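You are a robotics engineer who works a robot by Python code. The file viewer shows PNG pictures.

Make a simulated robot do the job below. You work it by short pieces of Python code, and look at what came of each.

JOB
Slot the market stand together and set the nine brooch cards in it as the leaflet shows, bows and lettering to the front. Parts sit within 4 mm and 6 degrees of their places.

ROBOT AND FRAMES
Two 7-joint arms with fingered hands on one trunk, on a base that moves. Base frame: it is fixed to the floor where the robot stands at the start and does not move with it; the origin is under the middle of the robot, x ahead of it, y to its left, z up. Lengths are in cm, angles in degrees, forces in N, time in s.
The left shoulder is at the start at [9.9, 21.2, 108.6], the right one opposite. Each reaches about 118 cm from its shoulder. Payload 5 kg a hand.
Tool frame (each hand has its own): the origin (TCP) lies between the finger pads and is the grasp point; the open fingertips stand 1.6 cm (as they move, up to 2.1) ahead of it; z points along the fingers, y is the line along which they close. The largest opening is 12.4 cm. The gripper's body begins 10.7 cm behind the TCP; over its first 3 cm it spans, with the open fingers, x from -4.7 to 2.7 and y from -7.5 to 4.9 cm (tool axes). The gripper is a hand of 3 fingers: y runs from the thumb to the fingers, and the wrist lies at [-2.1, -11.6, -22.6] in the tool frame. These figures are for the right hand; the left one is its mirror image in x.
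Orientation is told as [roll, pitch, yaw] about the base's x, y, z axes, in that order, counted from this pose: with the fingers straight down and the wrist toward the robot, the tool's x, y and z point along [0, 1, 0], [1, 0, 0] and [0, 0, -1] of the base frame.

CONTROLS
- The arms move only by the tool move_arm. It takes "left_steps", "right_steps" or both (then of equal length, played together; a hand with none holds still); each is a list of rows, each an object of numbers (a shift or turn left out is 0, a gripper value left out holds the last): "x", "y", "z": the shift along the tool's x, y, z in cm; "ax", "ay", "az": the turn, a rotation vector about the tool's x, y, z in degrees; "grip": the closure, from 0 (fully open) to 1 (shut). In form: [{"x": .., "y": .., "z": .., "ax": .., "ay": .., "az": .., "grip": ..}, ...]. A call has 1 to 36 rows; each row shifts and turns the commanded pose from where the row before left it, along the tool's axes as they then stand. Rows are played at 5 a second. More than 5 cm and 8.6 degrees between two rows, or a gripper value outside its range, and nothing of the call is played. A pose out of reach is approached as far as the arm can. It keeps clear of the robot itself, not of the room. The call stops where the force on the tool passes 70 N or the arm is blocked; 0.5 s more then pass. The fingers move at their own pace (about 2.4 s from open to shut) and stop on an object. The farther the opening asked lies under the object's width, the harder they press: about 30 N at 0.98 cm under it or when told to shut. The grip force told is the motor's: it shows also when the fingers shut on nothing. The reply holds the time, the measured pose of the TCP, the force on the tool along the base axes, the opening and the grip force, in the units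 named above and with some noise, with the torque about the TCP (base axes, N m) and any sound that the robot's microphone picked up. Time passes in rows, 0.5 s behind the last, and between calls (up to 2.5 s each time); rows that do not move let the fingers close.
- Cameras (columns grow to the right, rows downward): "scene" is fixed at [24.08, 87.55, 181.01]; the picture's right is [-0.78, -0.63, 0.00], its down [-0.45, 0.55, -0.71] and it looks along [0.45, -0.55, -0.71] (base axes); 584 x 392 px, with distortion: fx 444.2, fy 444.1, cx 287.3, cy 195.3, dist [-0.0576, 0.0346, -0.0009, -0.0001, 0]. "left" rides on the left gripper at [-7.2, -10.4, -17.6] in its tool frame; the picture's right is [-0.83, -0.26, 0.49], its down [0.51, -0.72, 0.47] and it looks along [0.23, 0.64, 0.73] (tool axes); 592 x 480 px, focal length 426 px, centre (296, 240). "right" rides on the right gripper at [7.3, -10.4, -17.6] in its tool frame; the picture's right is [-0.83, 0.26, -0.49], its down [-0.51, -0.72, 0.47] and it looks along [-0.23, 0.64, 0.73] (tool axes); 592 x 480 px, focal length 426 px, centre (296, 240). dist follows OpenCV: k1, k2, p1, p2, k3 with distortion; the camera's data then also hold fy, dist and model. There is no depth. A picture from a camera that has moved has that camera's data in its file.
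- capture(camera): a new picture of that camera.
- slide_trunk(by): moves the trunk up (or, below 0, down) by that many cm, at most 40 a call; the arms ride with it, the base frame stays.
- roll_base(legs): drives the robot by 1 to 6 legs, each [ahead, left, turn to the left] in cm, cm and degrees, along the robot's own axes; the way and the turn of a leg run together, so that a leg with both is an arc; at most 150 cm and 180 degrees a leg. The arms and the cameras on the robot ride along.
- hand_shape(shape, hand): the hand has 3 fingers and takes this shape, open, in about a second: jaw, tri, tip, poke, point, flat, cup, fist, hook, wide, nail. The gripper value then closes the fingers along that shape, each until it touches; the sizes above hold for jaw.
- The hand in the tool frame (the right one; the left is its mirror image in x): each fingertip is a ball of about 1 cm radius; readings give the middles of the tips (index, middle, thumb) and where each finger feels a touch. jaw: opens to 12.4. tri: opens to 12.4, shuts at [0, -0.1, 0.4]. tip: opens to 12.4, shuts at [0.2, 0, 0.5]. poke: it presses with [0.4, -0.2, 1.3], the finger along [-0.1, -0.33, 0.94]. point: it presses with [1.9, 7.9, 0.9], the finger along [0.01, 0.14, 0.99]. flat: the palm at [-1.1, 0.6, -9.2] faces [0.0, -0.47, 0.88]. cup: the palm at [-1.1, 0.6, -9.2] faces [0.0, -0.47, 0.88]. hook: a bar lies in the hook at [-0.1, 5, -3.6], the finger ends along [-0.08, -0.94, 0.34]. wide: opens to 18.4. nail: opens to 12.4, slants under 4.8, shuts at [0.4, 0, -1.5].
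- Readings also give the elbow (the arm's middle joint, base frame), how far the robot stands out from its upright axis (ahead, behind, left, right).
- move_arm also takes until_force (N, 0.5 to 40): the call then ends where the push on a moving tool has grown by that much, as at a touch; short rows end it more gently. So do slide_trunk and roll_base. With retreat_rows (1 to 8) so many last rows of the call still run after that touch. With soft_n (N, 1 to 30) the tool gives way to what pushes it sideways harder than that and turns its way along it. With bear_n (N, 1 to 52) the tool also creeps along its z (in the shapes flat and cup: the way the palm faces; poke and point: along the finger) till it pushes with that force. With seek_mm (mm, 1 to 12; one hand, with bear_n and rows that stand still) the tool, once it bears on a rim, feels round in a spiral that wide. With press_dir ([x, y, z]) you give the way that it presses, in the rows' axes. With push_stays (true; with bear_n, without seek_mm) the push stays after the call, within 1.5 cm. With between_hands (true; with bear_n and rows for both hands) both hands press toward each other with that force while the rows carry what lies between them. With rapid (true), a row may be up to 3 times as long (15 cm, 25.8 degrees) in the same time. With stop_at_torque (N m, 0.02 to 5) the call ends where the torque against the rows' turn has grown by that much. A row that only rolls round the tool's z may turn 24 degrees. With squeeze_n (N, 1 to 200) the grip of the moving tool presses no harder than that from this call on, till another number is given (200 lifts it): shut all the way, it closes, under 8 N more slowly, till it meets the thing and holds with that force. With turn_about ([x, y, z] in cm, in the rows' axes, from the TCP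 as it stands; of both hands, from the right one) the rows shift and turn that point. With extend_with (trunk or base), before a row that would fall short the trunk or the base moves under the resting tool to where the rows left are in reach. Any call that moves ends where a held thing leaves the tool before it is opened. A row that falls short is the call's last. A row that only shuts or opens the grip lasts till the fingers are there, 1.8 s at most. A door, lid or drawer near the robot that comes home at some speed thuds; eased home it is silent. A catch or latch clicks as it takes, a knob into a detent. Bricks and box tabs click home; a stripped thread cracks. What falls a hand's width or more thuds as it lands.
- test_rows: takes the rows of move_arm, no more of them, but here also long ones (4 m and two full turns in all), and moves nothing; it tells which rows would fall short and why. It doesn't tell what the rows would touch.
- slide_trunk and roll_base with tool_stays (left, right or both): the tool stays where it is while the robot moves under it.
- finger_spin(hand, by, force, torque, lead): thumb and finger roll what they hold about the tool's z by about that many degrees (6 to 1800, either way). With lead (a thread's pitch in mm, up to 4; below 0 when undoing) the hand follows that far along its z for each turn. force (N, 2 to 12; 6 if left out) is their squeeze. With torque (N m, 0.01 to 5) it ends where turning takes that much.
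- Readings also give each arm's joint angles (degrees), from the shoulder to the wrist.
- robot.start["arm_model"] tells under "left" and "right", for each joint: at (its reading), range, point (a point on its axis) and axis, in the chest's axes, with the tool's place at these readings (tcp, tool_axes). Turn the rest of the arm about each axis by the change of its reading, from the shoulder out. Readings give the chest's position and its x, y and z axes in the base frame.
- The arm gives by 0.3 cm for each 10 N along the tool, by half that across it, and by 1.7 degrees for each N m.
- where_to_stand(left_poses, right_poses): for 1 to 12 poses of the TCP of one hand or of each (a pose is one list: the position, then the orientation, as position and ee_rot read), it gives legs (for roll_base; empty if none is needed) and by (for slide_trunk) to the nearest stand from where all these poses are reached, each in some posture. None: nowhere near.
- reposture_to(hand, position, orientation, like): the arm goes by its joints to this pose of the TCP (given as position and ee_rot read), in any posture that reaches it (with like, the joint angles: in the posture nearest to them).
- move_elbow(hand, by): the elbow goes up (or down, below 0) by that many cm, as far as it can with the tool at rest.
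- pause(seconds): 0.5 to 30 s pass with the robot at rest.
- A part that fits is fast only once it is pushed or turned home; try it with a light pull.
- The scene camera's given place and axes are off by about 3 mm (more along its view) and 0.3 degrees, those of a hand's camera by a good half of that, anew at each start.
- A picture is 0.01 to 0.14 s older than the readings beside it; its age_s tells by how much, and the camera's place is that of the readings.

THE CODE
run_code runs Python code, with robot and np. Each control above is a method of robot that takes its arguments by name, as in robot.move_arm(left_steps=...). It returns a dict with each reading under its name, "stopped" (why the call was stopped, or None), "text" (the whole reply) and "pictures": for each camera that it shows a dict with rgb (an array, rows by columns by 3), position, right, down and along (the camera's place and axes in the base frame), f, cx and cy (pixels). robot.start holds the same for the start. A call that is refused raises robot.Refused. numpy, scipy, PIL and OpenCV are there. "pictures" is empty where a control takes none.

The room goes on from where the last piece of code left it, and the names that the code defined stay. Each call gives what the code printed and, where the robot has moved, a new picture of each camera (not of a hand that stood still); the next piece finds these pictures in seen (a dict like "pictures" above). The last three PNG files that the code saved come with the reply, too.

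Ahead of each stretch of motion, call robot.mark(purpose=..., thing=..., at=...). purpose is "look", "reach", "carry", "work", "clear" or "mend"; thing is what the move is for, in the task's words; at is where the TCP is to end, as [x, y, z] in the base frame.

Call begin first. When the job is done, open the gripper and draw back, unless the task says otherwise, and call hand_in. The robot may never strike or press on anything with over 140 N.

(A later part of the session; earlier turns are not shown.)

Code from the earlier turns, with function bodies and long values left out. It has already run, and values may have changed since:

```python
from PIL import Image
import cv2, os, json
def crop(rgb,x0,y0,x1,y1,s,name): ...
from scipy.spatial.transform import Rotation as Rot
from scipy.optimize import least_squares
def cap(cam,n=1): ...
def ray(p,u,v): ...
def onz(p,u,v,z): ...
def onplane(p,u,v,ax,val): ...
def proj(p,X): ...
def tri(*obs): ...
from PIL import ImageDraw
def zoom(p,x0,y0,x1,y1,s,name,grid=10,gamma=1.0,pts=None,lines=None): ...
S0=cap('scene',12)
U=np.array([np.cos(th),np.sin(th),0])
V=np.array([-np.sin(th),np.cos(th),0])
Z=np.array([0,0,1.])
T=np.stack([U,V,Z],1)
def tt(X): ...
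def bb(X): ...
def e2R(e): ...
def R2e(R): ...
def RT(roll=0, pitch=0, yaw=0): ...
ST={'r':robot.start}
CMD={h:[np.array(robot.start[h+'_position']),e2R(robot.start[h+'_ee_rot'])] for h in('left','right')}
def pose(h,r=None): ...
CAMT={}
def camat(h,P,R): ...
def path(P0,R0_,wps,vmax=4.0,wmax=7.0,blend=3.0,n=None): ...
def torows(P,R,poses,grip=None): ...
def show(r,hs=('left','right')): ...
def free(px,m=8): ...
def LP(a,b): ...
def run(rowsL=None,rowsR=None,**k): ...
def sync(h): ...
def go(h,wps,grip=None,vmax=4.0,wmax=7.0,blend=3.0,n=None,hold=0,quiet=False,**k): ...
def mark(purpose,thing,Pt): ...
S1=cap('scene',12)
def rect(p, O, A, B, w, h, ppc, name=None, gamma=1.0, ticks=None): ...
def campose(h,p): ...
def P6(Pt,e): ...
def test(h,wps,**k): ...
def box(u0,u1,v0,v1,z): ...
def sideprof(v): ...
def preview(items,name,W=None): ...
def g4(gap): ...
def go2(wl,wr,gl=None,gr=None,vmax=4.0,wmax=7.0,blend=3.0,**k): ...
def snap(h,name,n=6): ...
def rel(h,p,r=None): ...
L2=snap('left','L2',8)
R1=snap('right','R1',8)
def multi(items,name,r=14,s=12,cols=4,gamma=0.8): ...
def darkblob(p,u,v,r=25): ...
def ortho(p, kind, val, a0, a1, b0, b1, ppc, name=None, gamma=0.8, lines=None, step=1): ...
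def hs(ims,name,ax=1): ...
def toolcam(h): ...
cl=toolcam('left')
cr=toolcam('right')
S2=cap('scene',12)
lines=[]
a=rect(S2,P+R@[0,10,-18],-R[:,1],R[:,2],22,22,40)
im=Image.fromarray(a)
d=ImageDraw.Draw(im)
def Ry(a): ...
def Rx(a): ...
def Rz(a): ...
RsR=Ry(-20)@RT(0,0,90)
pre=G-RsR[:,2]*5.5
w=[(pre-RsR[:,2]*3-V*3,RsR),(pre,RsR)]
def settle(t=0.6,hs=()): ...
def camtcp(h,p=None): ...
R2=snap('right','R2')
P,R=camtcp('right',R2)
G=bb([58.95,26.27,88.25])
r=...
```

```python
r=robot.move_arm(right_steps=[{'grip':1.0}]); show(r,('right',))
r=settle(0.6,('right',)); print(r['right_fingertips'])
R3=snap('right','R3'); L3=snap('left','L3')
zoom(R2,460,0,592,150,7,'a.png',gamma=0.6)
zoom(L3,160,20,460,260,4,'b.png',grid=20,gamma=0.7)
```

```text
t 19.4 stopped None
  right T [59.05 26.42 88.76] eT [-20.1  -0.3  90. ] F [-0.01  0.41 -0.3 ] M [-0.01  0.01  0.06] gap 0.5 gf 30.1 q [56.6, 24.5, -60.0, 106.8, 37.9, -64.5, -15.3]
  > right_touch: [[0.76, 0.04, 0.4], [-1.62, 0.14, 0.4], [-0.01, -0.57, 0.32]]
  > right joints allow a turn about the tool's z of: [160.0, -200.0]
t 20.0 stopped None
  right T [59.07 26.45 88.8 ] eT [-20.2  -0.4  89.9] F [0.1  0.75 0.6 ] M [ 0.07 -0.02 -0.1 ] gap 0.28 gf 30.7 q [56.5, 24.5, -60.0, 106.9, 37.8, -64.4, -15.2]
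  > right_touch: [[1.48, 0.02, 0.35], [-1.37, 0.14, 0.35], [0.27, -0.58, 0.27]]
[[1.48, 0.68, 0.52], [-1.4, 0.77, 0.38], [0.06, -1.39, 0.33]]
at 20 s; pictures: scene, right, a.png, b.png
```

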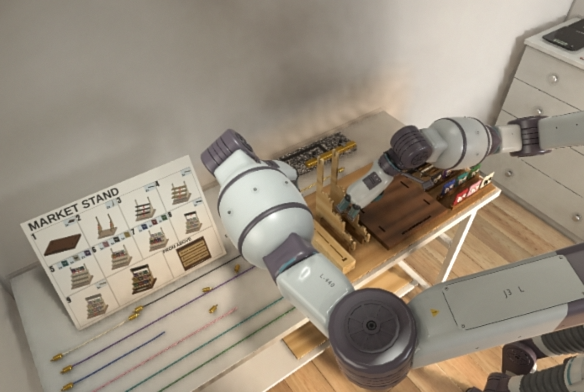

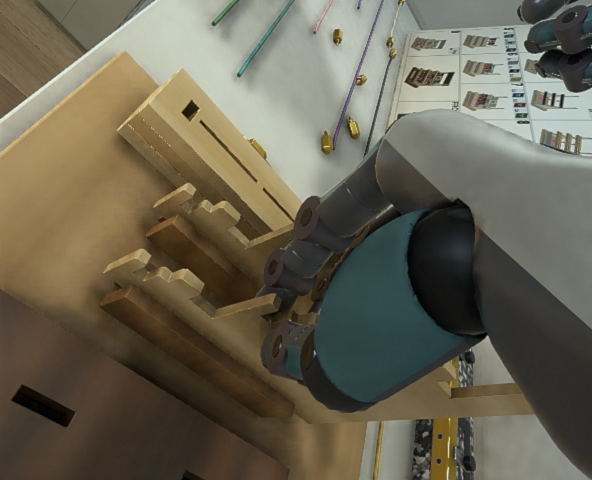

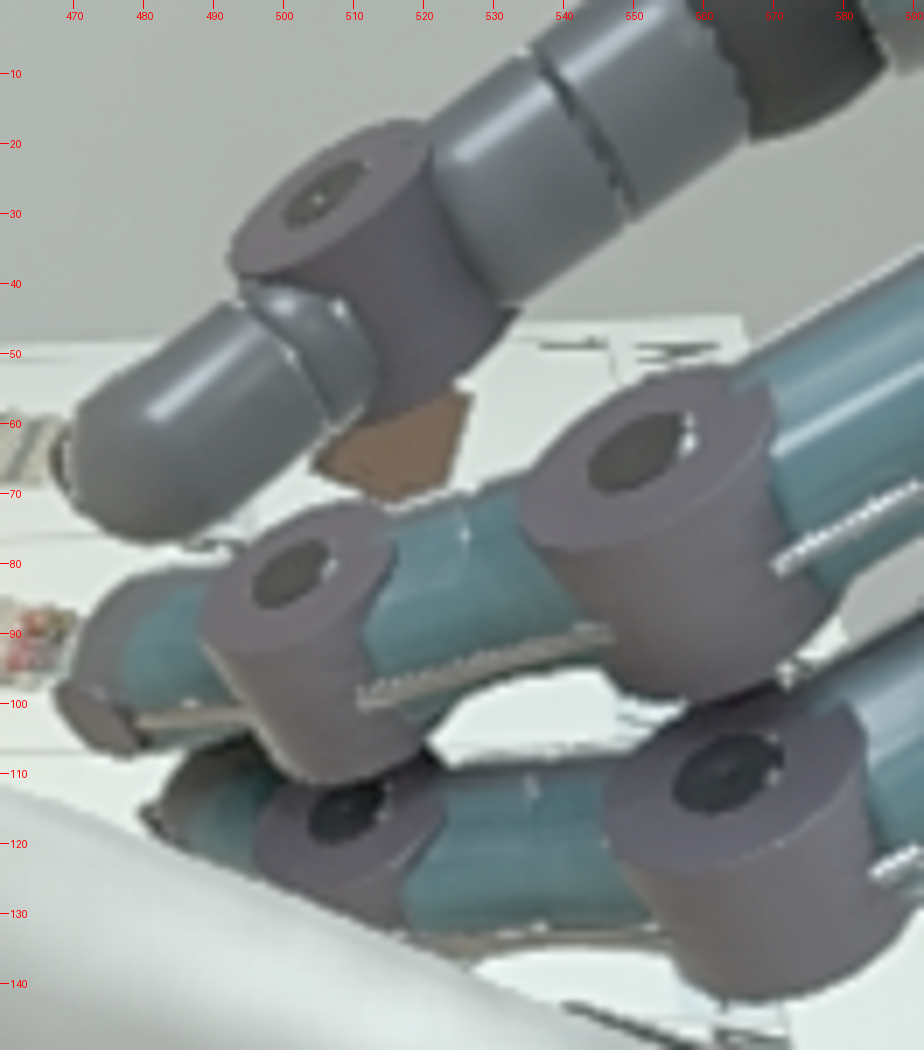

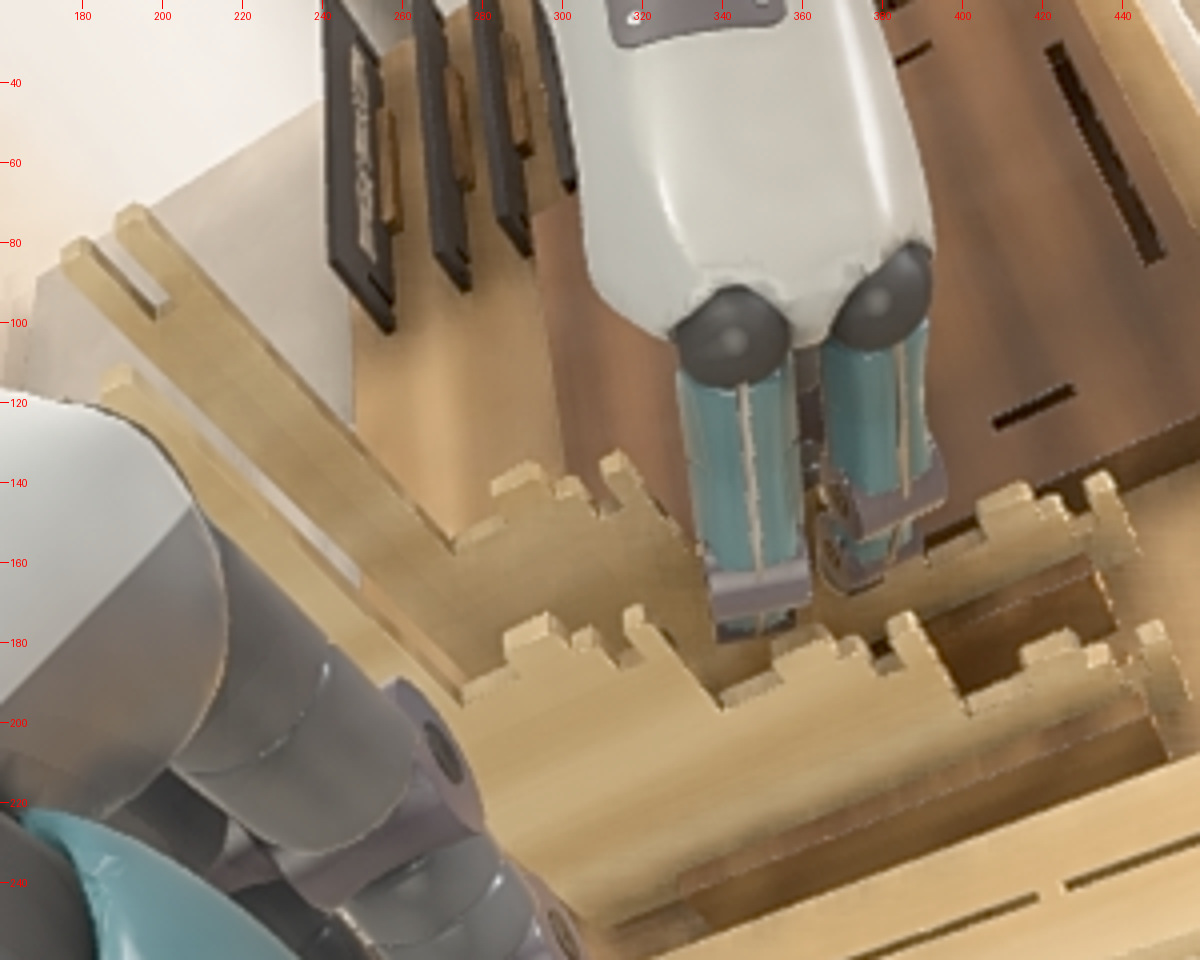

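```python
PL,RL=campose('left',L2)
for n,a,b in(('idx PIP',(271,208),(551,64)),('idx DIP',(300,253),(501,81.5))):
    X,e=tri((L2,*a),(R2,*b)); print(n,RL.T@(X-PL),e)
for n,b,x in(('mid DIP',(509,115.5),0.6),('mid PIP',(563.5,110),0.8),('thumb IP',(505.5,27.5),-1.2)):
    o,d=ray(R2,*b); o=RL.T@(o-PL); d=RL.T@d; print(n,o+d*(x-o[0])/d[0])
sync('right')
P0,R0_=CMD['right']
mark('carry','inner side piece',[57.5,0.8,90])
r=go('right',[(P0+Z*3.2-V*0.1,R0_)],vmax=1.0,until_force=8)
r=settle(0.6,('right',)); print(r['right_fingertips'])
R4=snap('right','R4')
ortho(R4,'v',25.8,49,70,82,96,50,'a.png')
```

```text
idx PIP [-2.36  3.94 -4.24] [0.02, 0.02]
idx DIP [-2.06  3.06 -1.25] [0.05, 0.05]
mid DIP [ 0.6   3.62 -0.75]
mid PIP [ 0.8   5.01 -3.97]
thumb IP [-1.2  -3.84 -2.06]
t 21.9 stopped None
  right T [59.07 26.05 92.13] eT [-20.1   0.3  90.2] F [-0.58 -0.16 -0.8 ] M [-0.    0.04  0.  ] gap 0.26 gf 29.6 q [58.7, 24.6, -59.1, 108.9, 39.9, -67.9, -14.8]
  > right_touch: [[1.26, -0.07, 0.45], [-1.35, 0.12, 0.38], [0.18, -0.56, 0.33]]
  > right joints allow a turn about the tool's z of: [160.0, -200.0]
   err T [-0.   -0.3   0.13] [-0.7  0.1  0.3]
t 22.4 stopped None
  right T [59.07 26.06 92.12] eT [-20.1   0.3  90.2] F [-0.1   1.11 -0.1 ] M [ 0.    0.06 -0.01] gap 0.26 gf 30.1 q [58.8, 24.6, -59.1, 108.9, 39.9, -68.0, -14.8]
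  > right_touch: [[1.37, 0.0, 0.39], [-1.45, 0.06, 0.4], [0.17, -0.54, 0.24]]
[[1.25, 0.55, 0.41], [-1.4, 0.77, 0.38], [0.16, -1.25, 0.18]]
at 22 s; pictures: scene, right, a.png
```

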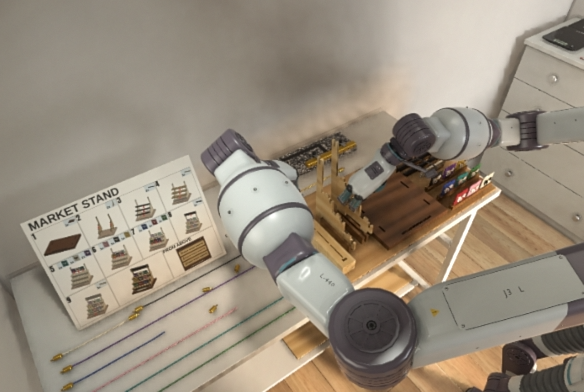

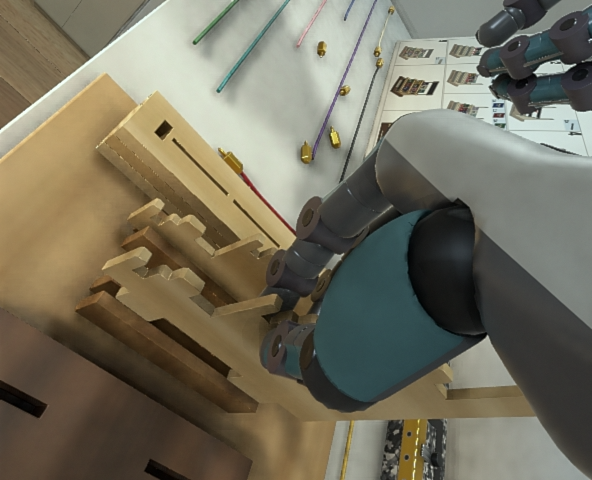

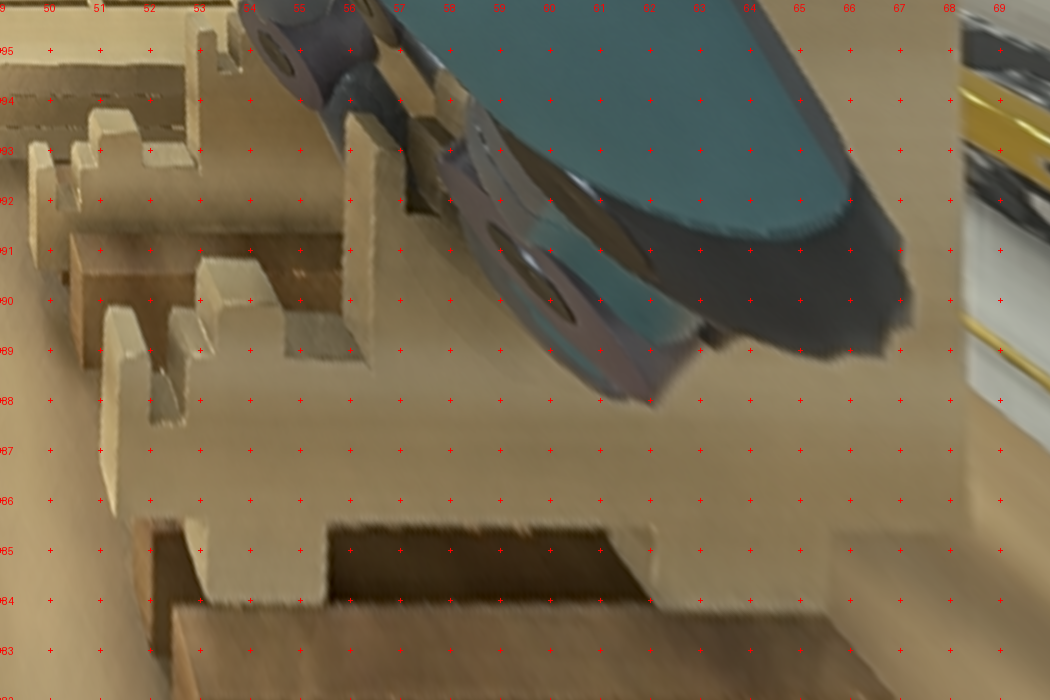

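```python
sync('right')
P0,R0_=CMD['right']
r=go('right',[(P0+Z*0.8-V*5,R0_),(P0+Z*0.8-V*20-U*1.7,R0_),(P0-V*25.3-U*1.7-Z*0.3,R0_)],vmax=3.5)
r=settle(0.8,('right',)); print(r['right_fingertips'])
R5=snap('right','R5',8); L5=snap('left','L5',8)
zoom(R5,60,230,360,480,5,'a.png',grid=20,gamma=0.8)
zoom(L5,220,0,420,110,7,'b.png',grid=20,gamma=0.8)
```

```text
t 24.9 stopped None
  right T [57.08  0.83 91.56] eT [-20.3  -0.1  90.1] F [ 0.   0.  -0.2] M [ 0.01  0.04 -0.06] gap 0.14 gf 30.3 q [46.0, 56.7, -50.0, 126.7, 52.9, -54.8, -22.3]
  > right_touch: [[1.0, 0.29, 0.29], [-1.15, -0.15, 0.29], [0.45, -0.5, 0.34]]
  > right joints allow a turn about the tool's z of: [190.0, -220.0]
   err T [-0.29  0.07 -0.26] [ 0.4 -0.2 -0.1]
t 25.7 stopped None
  right T [57.11  0.84 91.56] eT [-20.3   0.   90. ] F [ 0.82  0.02 -1.  ] M [ 0.02 -0.03 -0.01] gap 0.13 gf 30.1 q [46.0, 56.6, -50.1, 126.7, 52.8, -54.9, -22.3]
  > right_touch: [[0.69, 0.18, 0.44], [-1.53, -0.08, 0.29], [0.02, -0.51, 0.4]]
[[0.51, 0.8, 0.35], [-1.63, 0.59, 0.43], [0.19, -1.2, 0.36]]
at 26 s; pictures: scene, right, a.png, b.png
```

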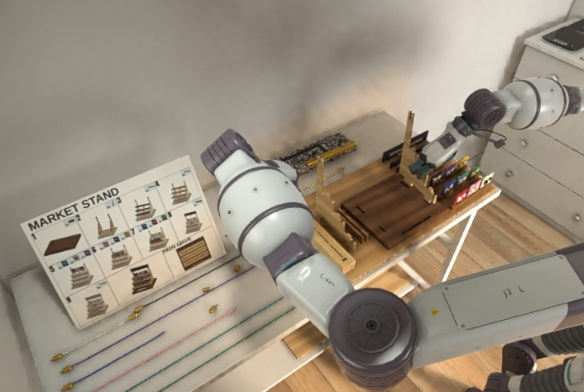

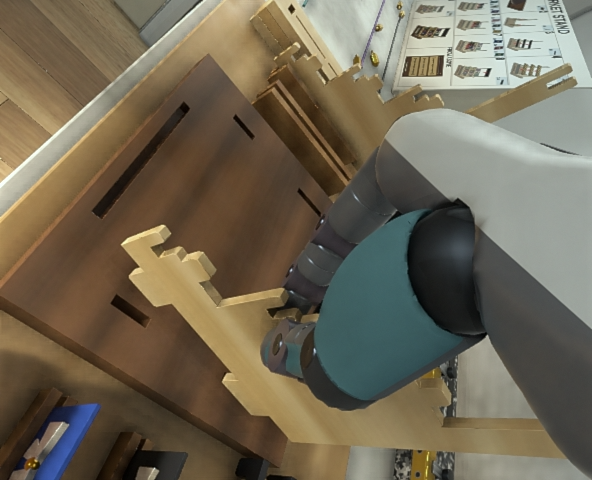

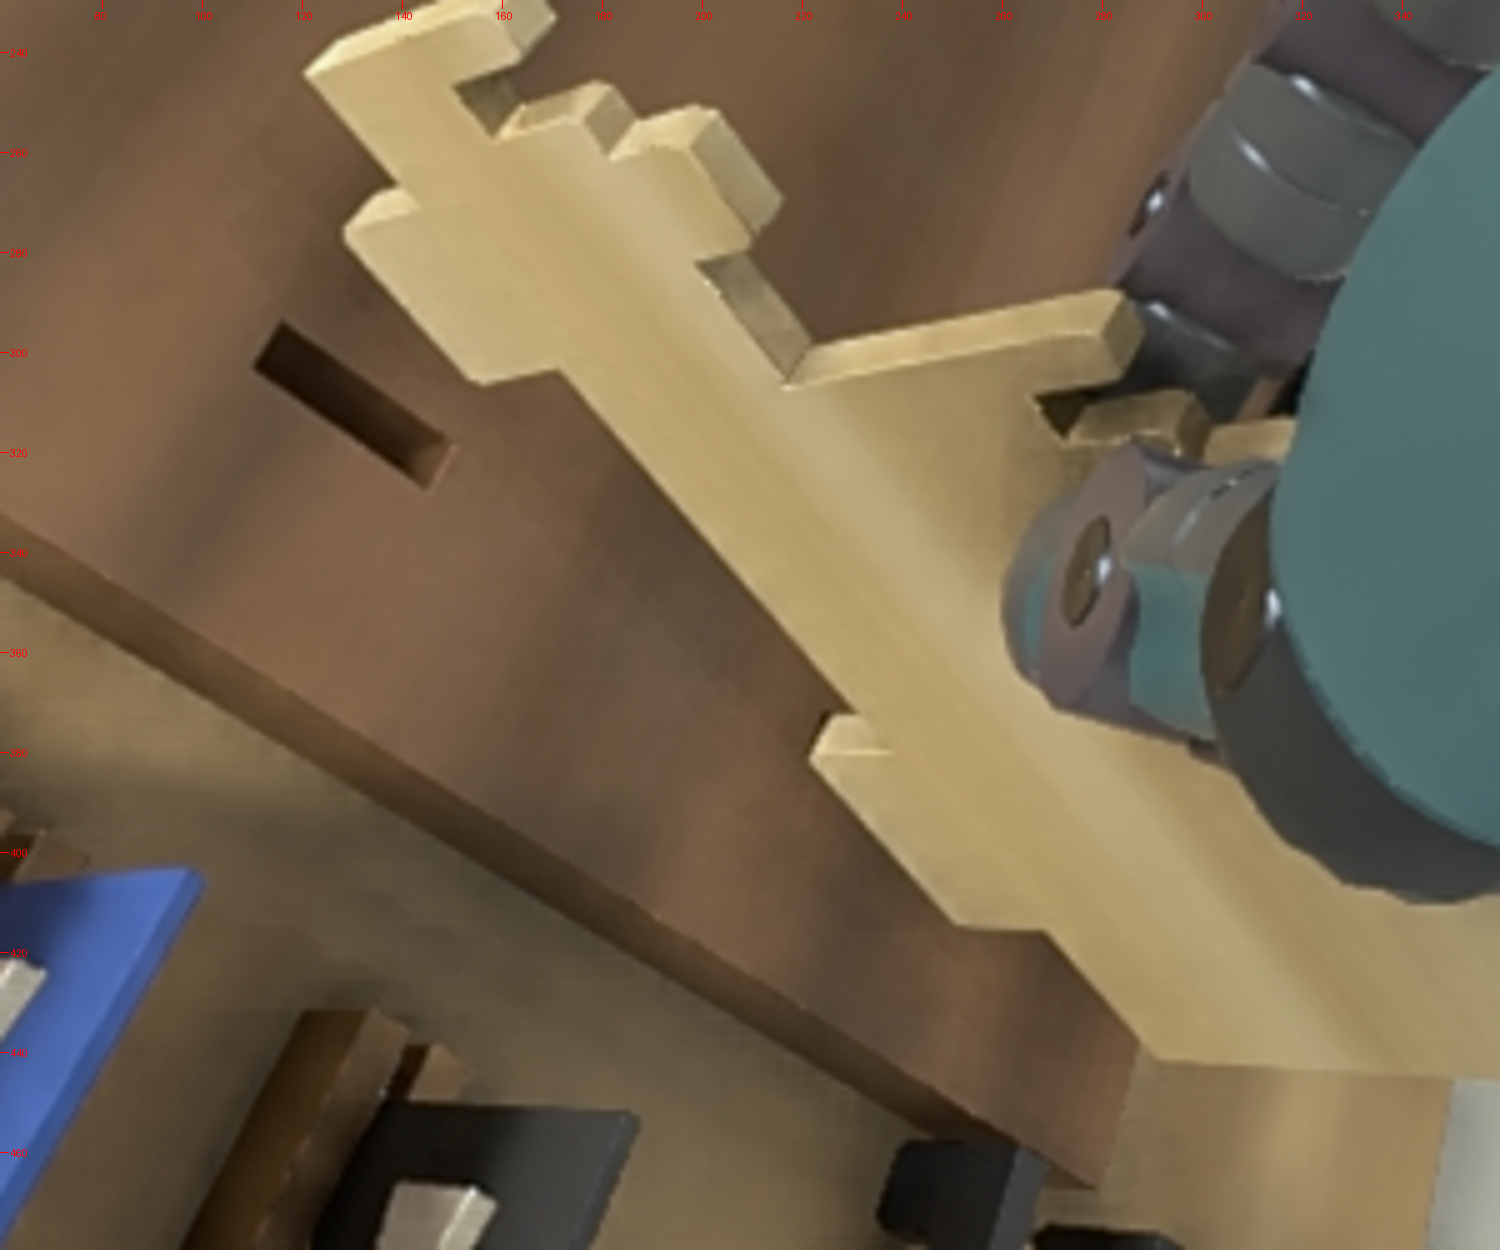

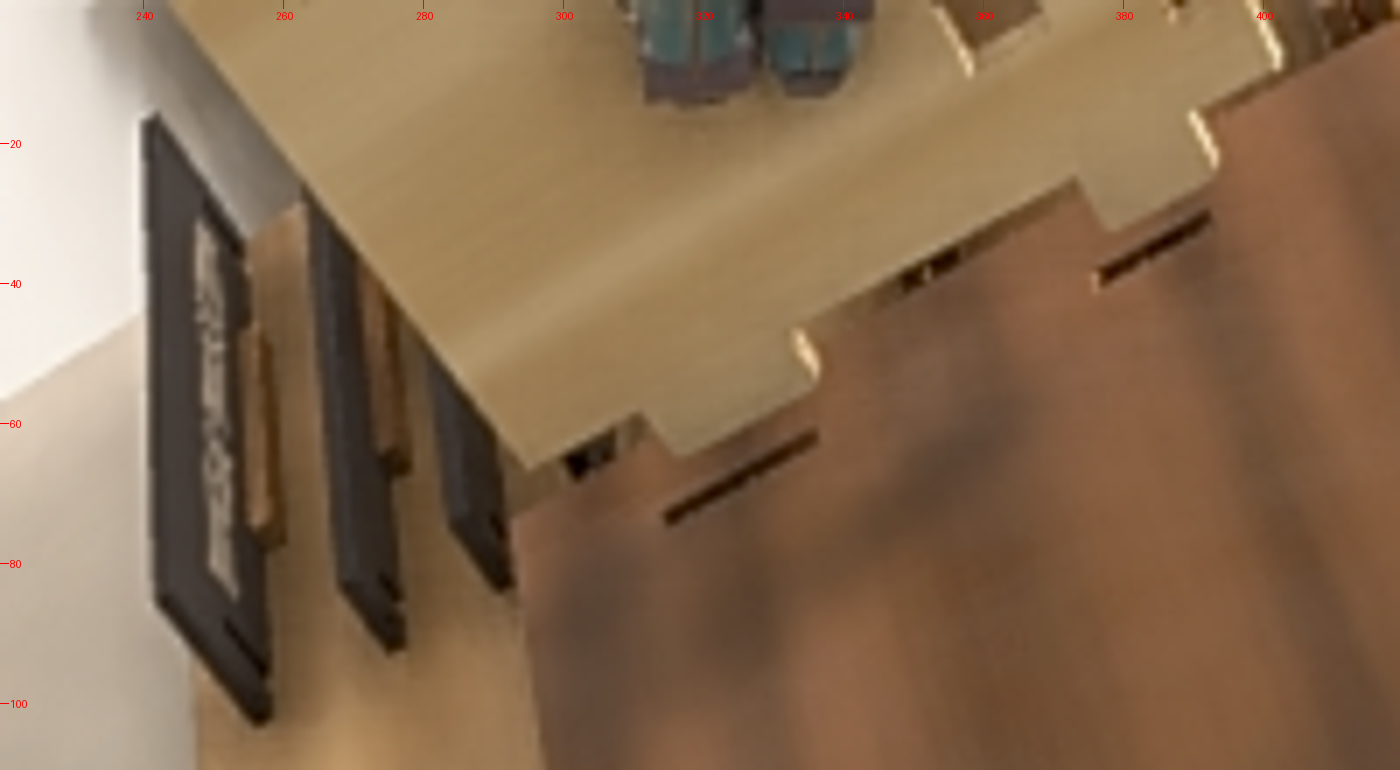

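```python
def watch(h,n=4,t=0.5):
    for i in range(n):
        r=robot.pause(seconds=t); ST['r']=r; print(r['time_s'],r[h+'_fingertips'],r[h+'_finger_gap'],r[h+'_grasp_force'],r.get(h+'_touch'))
watch('right',3)
r=robot.move_arm(right_steps=[{'grip':1.0}],squeeze_n=14); show(r,('right',))
watch('right',4)
```

```text
26.2 [[1.52, 0.61, 0.34], [-1.65, 0.59, 0.37], [0.21, -1.27, 0.27]] 0.15 30.1 [[1.48, -0.03, 0.46], [-1.58, 0.04, 0.44], [0.2, -0.59, 0.33]]
26.7 [[0.67, 0.61, 0.28], [-1.65, 0.73, 0.34], [-0.29, -1.44, 0.26]] 0.18 29.6 [[0.55, -0.02, 0.29], [-1.71, -0.04, 0.41], [-0.34, -0.62, 0.33]]
27.2 [[1.09, 0.7, 0.44], [-1.57, 0.76, 0.41], [0.01, -1.31, 0.32]] 0.1 29.9 [[1.06, -0.02, 0.45], [-1.62, -0.01, 0.26], [0.11, -0.59, 0.31]]
t 27.9 stopped None
  right T [57.1   0.84 91.56] eT [-20.3   0.   90. ] F [-0.38  0.62 -0.9 ] M [ 0.01  0.02 -0.01] gap 0.2 gf 15.7 q [46.0, 56.6, -50.1, 126.7, 52.8, -54.9, -22.3]
  > right_touch: [[0.79, 0.12, 0.38], [-1.44, -0.04, 0.36], [-0.13, -0.54, 0.37]]
  > right joints allow a turn about the tool's z of: [190.0, -220.0]
28.4 [[0.76, 0.78, 0.53], [-1.53, 0.68, 0.58], [0.01, -1.31, 0.32]] 0.2 14.6 [[0.88, 0.1, 0.34], [-1.38, 0.02, 0.32], [-0.01, -0.53, 0.39]]
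28.9 [[0.76, 0.78, 0.53], [-1.53, 0.68, 0.58], [0.01, -1.31, 0.32]] 0.2 14.4 [[0.91, 0.14, 0.38], [-1.4, 0.03, 0.44], [0.06, -0.56, 0.4]]
29.4 [[0.76, 0.78, 0.53], [-1.53, 0.68, 0.58], [0.01, -1.31, 0.32]] 0.2 13.8 [[0.91, 0.06, 0.4], [-1.4, 0.01, 0.42], [-0.01, -0.56, 0.41]]
29.9 [[0.76, 0.78, 0.53], [-1.53, 0.68, 0.58], [0.01, -1.31, 0.32]] 0.2 14.0 [[0.79, 0.13, 0.45], [-1.4, -0.04, 0.34], [0.05, -0.52, 0.44]]
at 30 s; pictures: scene
```

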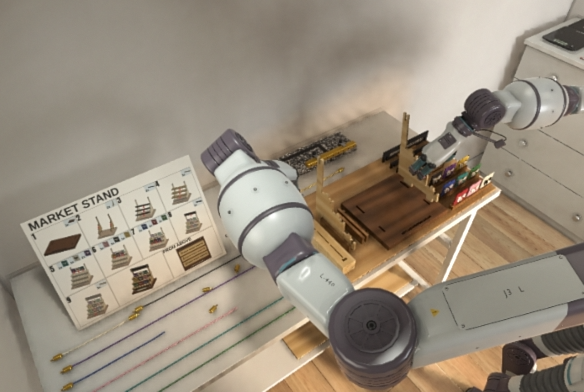

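```python
from scipy.ndimage import map_coordinates, gaussian_filter
R6=snap('right','R6',8); L6=snap('left','L6',8); S6=cap('scene',12); S6['hand']='scene'
S0['hand']=S1['hand']='scene'
def rv(a): return Rot.from_rotvec(np.radians(a)).as_matrix()
def camfix(p,c):
    # c: shift (cm) and turn (deg) in the camera's own axes
    M=np.stack([p[k] for k in('right','down','along')],1); M2=M@rv(c[3:6]); q=dict(p)
    q['position']=p['position']+M@np.array(c[:3]); q['right'],q['down'],q['along']=M2.T; return q
def prism(poly,t,axes):
    # poly 2D (a,b) ccw or cw, extruded +-t/2 ; axes=(ia,ib,it)
    poly=np.array(poly,float); n=len(poly)
    area=np.sum(poly[:,0]*np.roll(poly[:,1],-1)-poly[:,1]*np.roll(poly[:,0],-1)); sg=np.sign(area)
    def mk(a,b,c):
        x=np.zeros(3); x[list(axes)]=(a,b,c); return x
    nrm=[]; E=[]
    for i in range(n):
        d=poly[(i+1)%n]-poly[i]; d/=np.linalg.norm(d); nrm.append(mk(sg*d[1],-sg*d[0],0))
    for i in range(n):
        j=(i+1)%n
        for s in(-1,1): E.append((mk(*poly[i],s*t/2),mk(*poly[j],s*t/2),mk(0,0,s),nrm[i]))
        E.append((mk(*poly[i],-t/2),mk(*poly[i],t/2),nrm[i-1],nrm[i]))
    return {'E':E,'poly':poly,'t':t,'axes':axes}
def inside(m,X,eps=0.02):
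    ia,ib,it=m['axes']; ok=np.abs(X[:,it])<m['t']/2-eps; c=m['poly'].astype(np.float32)
    out=np.zeros(len(X),bool)
    for i in np.where(ok)[0]: out[i]=cv2.pointPolygonTest(c,(float(X[i,ia]),float(X[i,ib])),True)>eps
    return out
def samples(m,o,ds=0.25,sil=False,trim=0.12):
    # visible edge samples (point, tangent) of model m for an eye at o (model frame)
    P=[];D=[]
    for e in m['E']:
        a,b,n1,n2=e; L=np.linalg.norm(b-a)
        if L<2*trim+0.05: continue
        v=o-(a+b)/2; v/=np.linalg.norm(v); f1,f2=n1@v>0.02,n2@v>0.02
        if not(f1 or f2) or (sil and f1 and f2): continue
        for s in np.linspace(trim,L-trim,max(1,int(L/ds))) if L>0.7 else [L/2]:
            P.append(a+(b-a)*s/L); D.append((b-a)/L)
    P=np.array(P);D=np.array(D)
    if 'poly' in m:
        v=o-P; v/=np.linalg.norm(v,axis=1)[:,None]; hid=np.zeros(len(P),bool)
        for s in(0.1,0.25,0.5,0.8,1.2,2): hid|=inside(m,P+s*v)
        P,D=P[~hid],D[~hid]
    return P,D
def flat(rects,z=0):
    E=[]
    for u0,u1,v0,v1 in rects:
        c=[np.array(x,float) for x in box(u0,u1,v0,v1,z)]
        E+=[(c[i],c[i+1],Z,-Z) for i in range(4)]
    return {'E':E}
def search(p,px,nr,r,sig=0.7):
    key='g%g'%sig
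    if key not in p: p[key]=gaussian_filter(np.sqrt(np.clip(p['rgbf'],0,255)+8)*16 if p.get('sq') else p['rgbf'],(sig,sig,0))
    g=p[key]; s=np.arange(-r-1,r+1.01,0.25); tg=np.stack([-nr[:,1],nr[:,0]],1); prof=0
    for k in(-1,0,1):
        Q=px[:,None]+s[None,:,None]*nr[:,None]+k*tg[:,None]
        prof=prof+np.stack([map_coordinates(g[...,c],[Q[...,1],Q[...,0]],order=1,mode='nearest') for c in range(3)],-1)/3
    d=np.linalg.norm(prof[:,4:]-prof[:,:-4],axis=-1); ss=s[2:-2]
    pk=np.zeros_like(d,bool); pk[:,1:-1]=(d[:,1:-1]>=d[:,:-2])&(d[:,1:-1]>=d[:,2:])
    sc=d*pk*np.exp(-0.5*(ss/(r*0.9))**2); i=np.clip(sc.argmax(1),1,len(ss)-2); j=np.arange(len(px))
    a,b,c=d[j,i-1],d[j,i],d[j,i+1]; off=np.clip(0.5*(a-c)/np.minimum(a-2*b+c,-1e-6),-1,1)*0.25
    return ss[i]+off,np.where(sc.max(1)>0,b,0)
def polymask(*polys):
    m=np.zeros((480,592),np.uint8)
    for q in polys: cv2.fillPoly(m,[np.array(q,np.int32)],1)
    return m
HR=[(640,160),(440,103),(390,112),(362,155),(315,190),(285,228),(258,262),(262,310),(254,350),(262,380),(300,400),(340,420),(385,412),(490,345),(560,480),(640,480)]
HM={'right':polymask(HR),'left':polymask([(591-x,y) for x,y in HR]),'scene':np.zeros((480,592),np.uint8)}
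def place(x): return rv(x[3:6]),np.array(x[:3])   # in table frame
def fit(terms,x0,prior,rs=(5,3,2,1.5),gmin=5,fs=0.4,verbose=True):
    """terms: dicts with p, m, pose(x)->(R,t) table frame, cam(x)->6 or None, mask, sil, keep(X)"""
    x=np.array(x0,float); xp=x.copy(); prior=np.array(prior,float)
    def W(tm,x):
        R,t=tm['pose'](x); c=camfix(tm['p'],tm['cam'](x)) if tm.get('cam') else tm['p']; return R,t,c
    for r in rs:
        obs=[]
        for tm in terms:
            R,t,c=W(tm,x); P,D=samples(tm['m'],R.T@(tt(c['position'])-t),sil=tm.get('sil',False),ds=tm.get('ds',0.25))
            if tm.get('keep'): k=tm['keep'](P); P,D=P[k],D[k]
            px=proj(c,bb(P@R.T+t)); d=proj(c,bb((P+0.05*D)@R.T+t))-px; ln=np.linalg.norm(d,axis=1); d/=ln[:,None]; nr=np.stack([d[:,1],-d[:,0]],1)
            H,Wd=tm['p']['rgb'].shape[:2]; ok=(px[:,0]>3)&(px[:,0]<Wd-4)&(px[:,1]>3)&(px[:,1]<H-4)
            q=np.clip(px,0,[591,479]).astype(int); ok&=HM[tm['p']['hand']][q[:,1],q[:,0]]==0 if not tm.get('nohand') else True
            if tm.get('mask') is not None: ok&=tm['mask'][q[:,1],q[:,0]]==0
            P,px,nr=P[ok],px[ok],nr[ok]; s,g=search(tm['p'],px,nr,r*tm.get('rs',1)); ok=g>tm.get('gmin',gmin)
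            obs.append((P[ok],(px+s[:,None]*nr)[ok],nr[ok],np.clip(g[ok]/20,0.3,1)**.5*tm.get('w',1)))
        def res(x,split=False):
            out=[]
            for tm,(P,q,nr,w) in zip(terms,obs):
                R,t,c=W(tm,x); e=((proj(c,bb(P@R.T+t))-q)*nr).sum(1) if len(P) else np.zeros(0); s_=max(fs,r/4)
                out.append(e if split else w*np.sign(e)*s_*np.sqrt(np.log1p((e/s_)**2))/0.8)
            return out if split else np.concatenate(out+[(x-xp)/prior])
        sol=least_squares(res,x); x=sol.x
    es=res(x,True); sd=np.sqrt(np.diag(np.linalg.inv(sol.jac.T@sol.jac)))
    if verbose: print('n',[len(e) for e in es],'med|e|',[round(float(np.median(np.abs(e))),2) if len(e) else None for e in es])
    for tm,o in zip(terms,obs): tm['obs']=o[1]; tm['fin']=W(tm,x)
    return x,sd
def draw(tms,box_,s,name=None,gamma=0.8):
    p=tms[0]['p']; x0,y0,x1,y1=box_; rgb=(255*(p['rgb']/255.)**gamma).astype(np.uint8)
    im=Image.fromarray(rgb).crop(box_).resize((int((x1-x0)*s),int((y1-y0)*s)),Image.BICUBIC); d=ImageDraw.Draw(im)
    for tm in tms:
        R,t,c=tm['fin']; P,D=samples(tm['m'],R.T@(tt(c['position'])-t),ds=0.12,trim=0.0)
        for u,v in proj(c,bb(P@R.T+t)):
            a,b=(u-x0+.5)*s,(v-y0+.5)*s; d.rectangle([a-.6,b-.6,a+.6,b+.6],fill=(0,255,255))
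    if name: im.save(name)
    return np.array(im)
def sidepoly(pit=4.95,tab=1.8,L=17.15):
    q=[(0,0)]
    for k in range(3):
        x,z=k*pit,3+4*k
        q+=[(x,z),(x+.7,z),(x+.7,z-1.2),(x+1.36,z-1.2),(x+1.36,z),(x+1.9,z),(x+1.9,z+1),(x+3.3,z+1),(x+3.3,z),(x+pit+(.1 if k==2 else 0),z)]
    q+=[(14.95,22.5),(15.72,22.5),(15.72,20.3),(16.38,20.3),(16.38,22.5),(L,22.5),(L,0),(14.3,0),(14.3,-tab),(10.7,-tab),(10.7,0),(4.2,0),(4.2,-tab),(1.8,-tab),(1.8,0)]
    return q
SIDE=prism(sidepoly(),0.6,(0,2,1))
# base: origin at the front slots' centre line, mid v, top
BASE=flat([(-1.23,1.23,-9.83,-9.17),(7.67,11.33,-9.83,-9.17),(-1.23,1.23,9.17,9.83),(7.67,11.33,9.17,9.83),(-4.88,-4.22,-6.03,6.03),(-5.8,15.0,-12.5,12.5)])
xb0=[52.6,10.27,82.8,0,0,0]
hold=lambda P:P[:,2]>0.9
terms=[dict(p=R1,m=BASE,pose=lambda x:place(x[:6])),dict(p=L2,m=BASE,pose=lambda x:place(x[:6]),mask=polymask([(250,125),(450,130),(450,260),(250,260)])),
       dict(p=R1,m=SIDE,pose=lambda x:place(x[6:12]),keep=hold),dict(p=L2,m=SIDE,pose=lambda x:place(x[6:12]),keep=lambda P:P[:,2]>2.5+0.3*P[:,0])]
x,sd=fit(terms,xb0+[51.6,26.25,82.6,0,0,0],[1,1,1,1,1,1]*2,rs=(2.5,2,1.5)); print(x,sd)
hs([draw([terms[0],terms[2]],(0,0,300,400),3),draw([terms[1],terms[3]],(170,0,490,240),3)],'a.png')
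```

```text
n [352, 391, 397, 399] med|e| [0.21, 0.17, 0.32, 0.37]
[52.58 10.26 82.81 -0.   -0.19  0.09 51.62 26.3  82.51  0.51  0.    0.34] [0.01 0.01 0.01 0.05 0.09 0.04 0.01 0.02 0.01 0.17 0.05 0.19]
at 30 s; pictures: a.png
```

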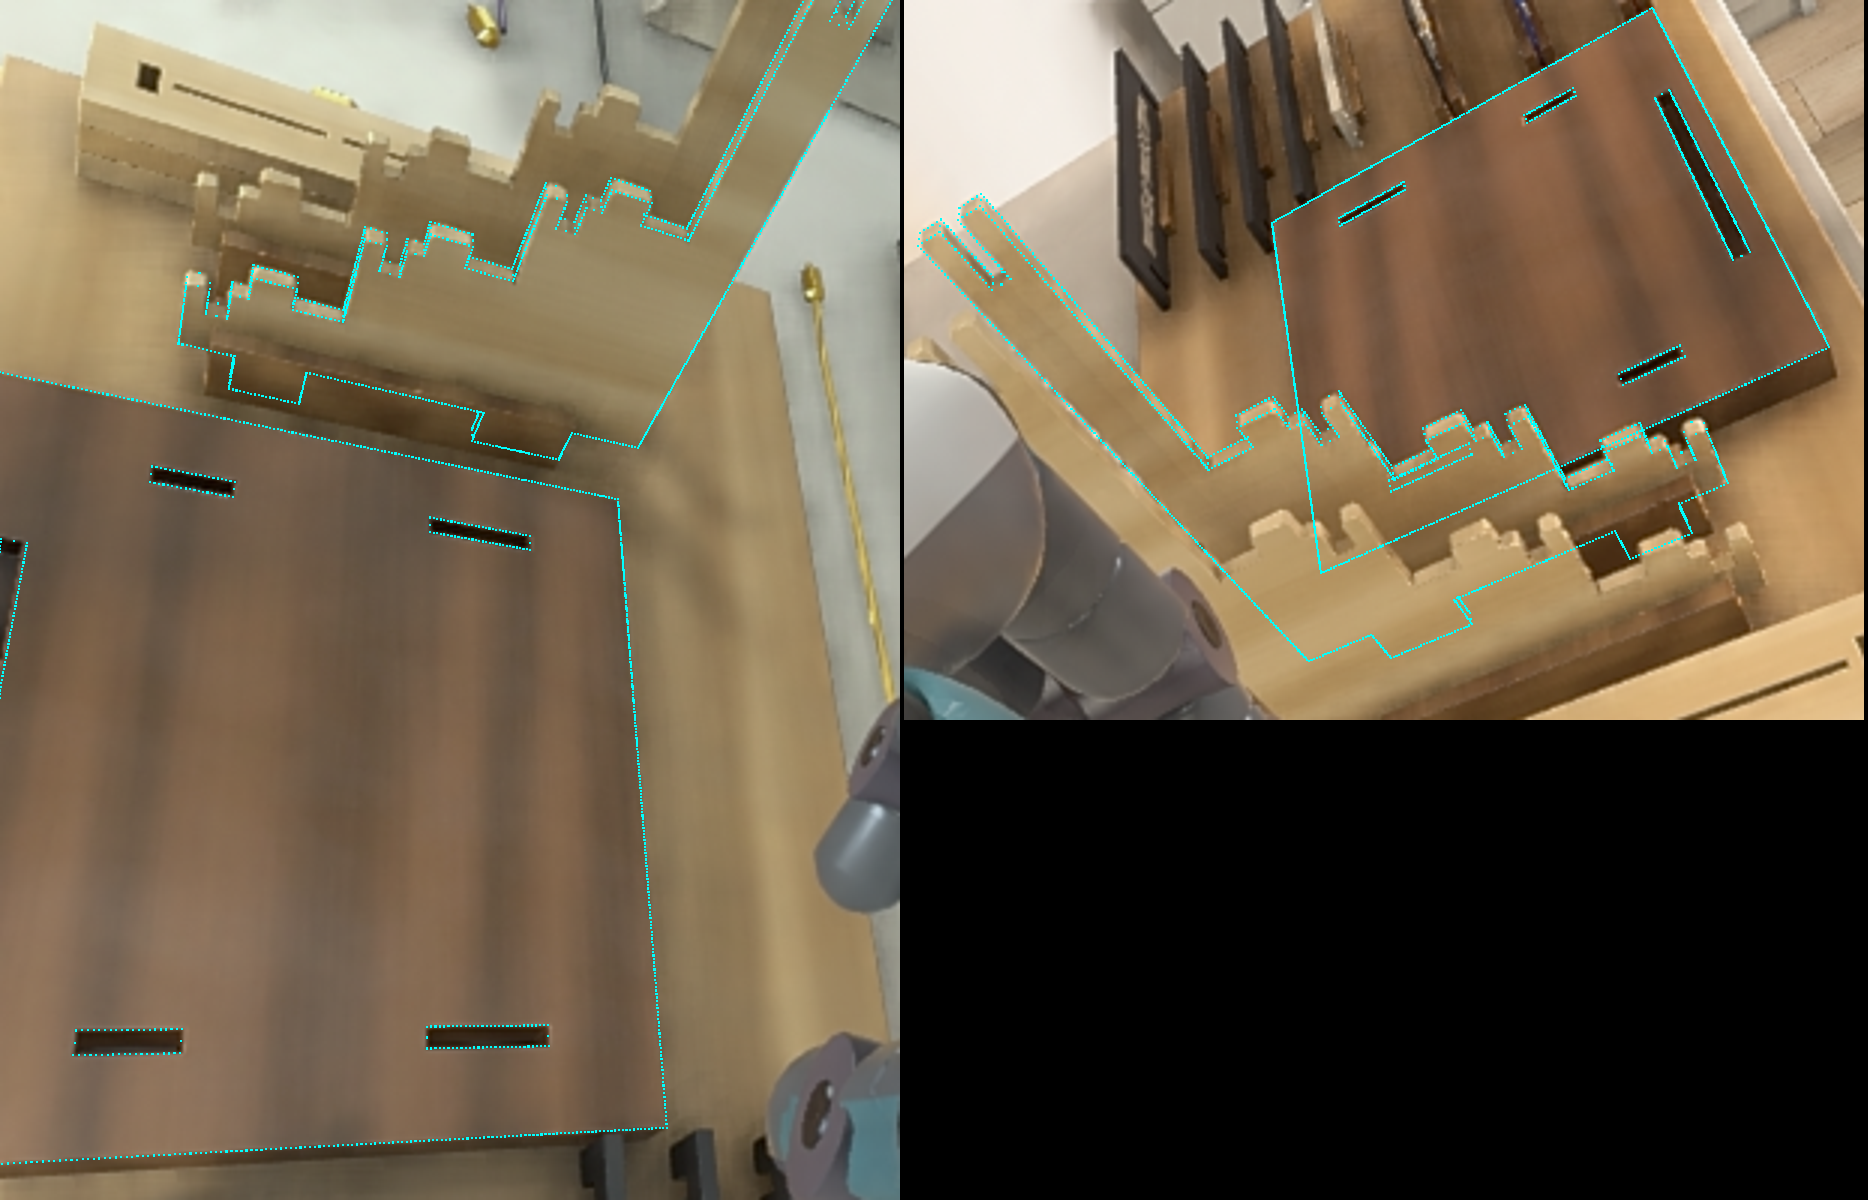

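```python
zoom(R6,60,200,592,480,3,'a.png',grid=20,gamma=0.8)
zoom(L6,220,0,420,110,7,'b.png',grid=20,gamma=0.8)
zoom(S6,380,100,470,215,8,'c.png',grid=10,gamma=0.8)
```

```text
at 30 s; pictures: a.png, b.png, c.png
```

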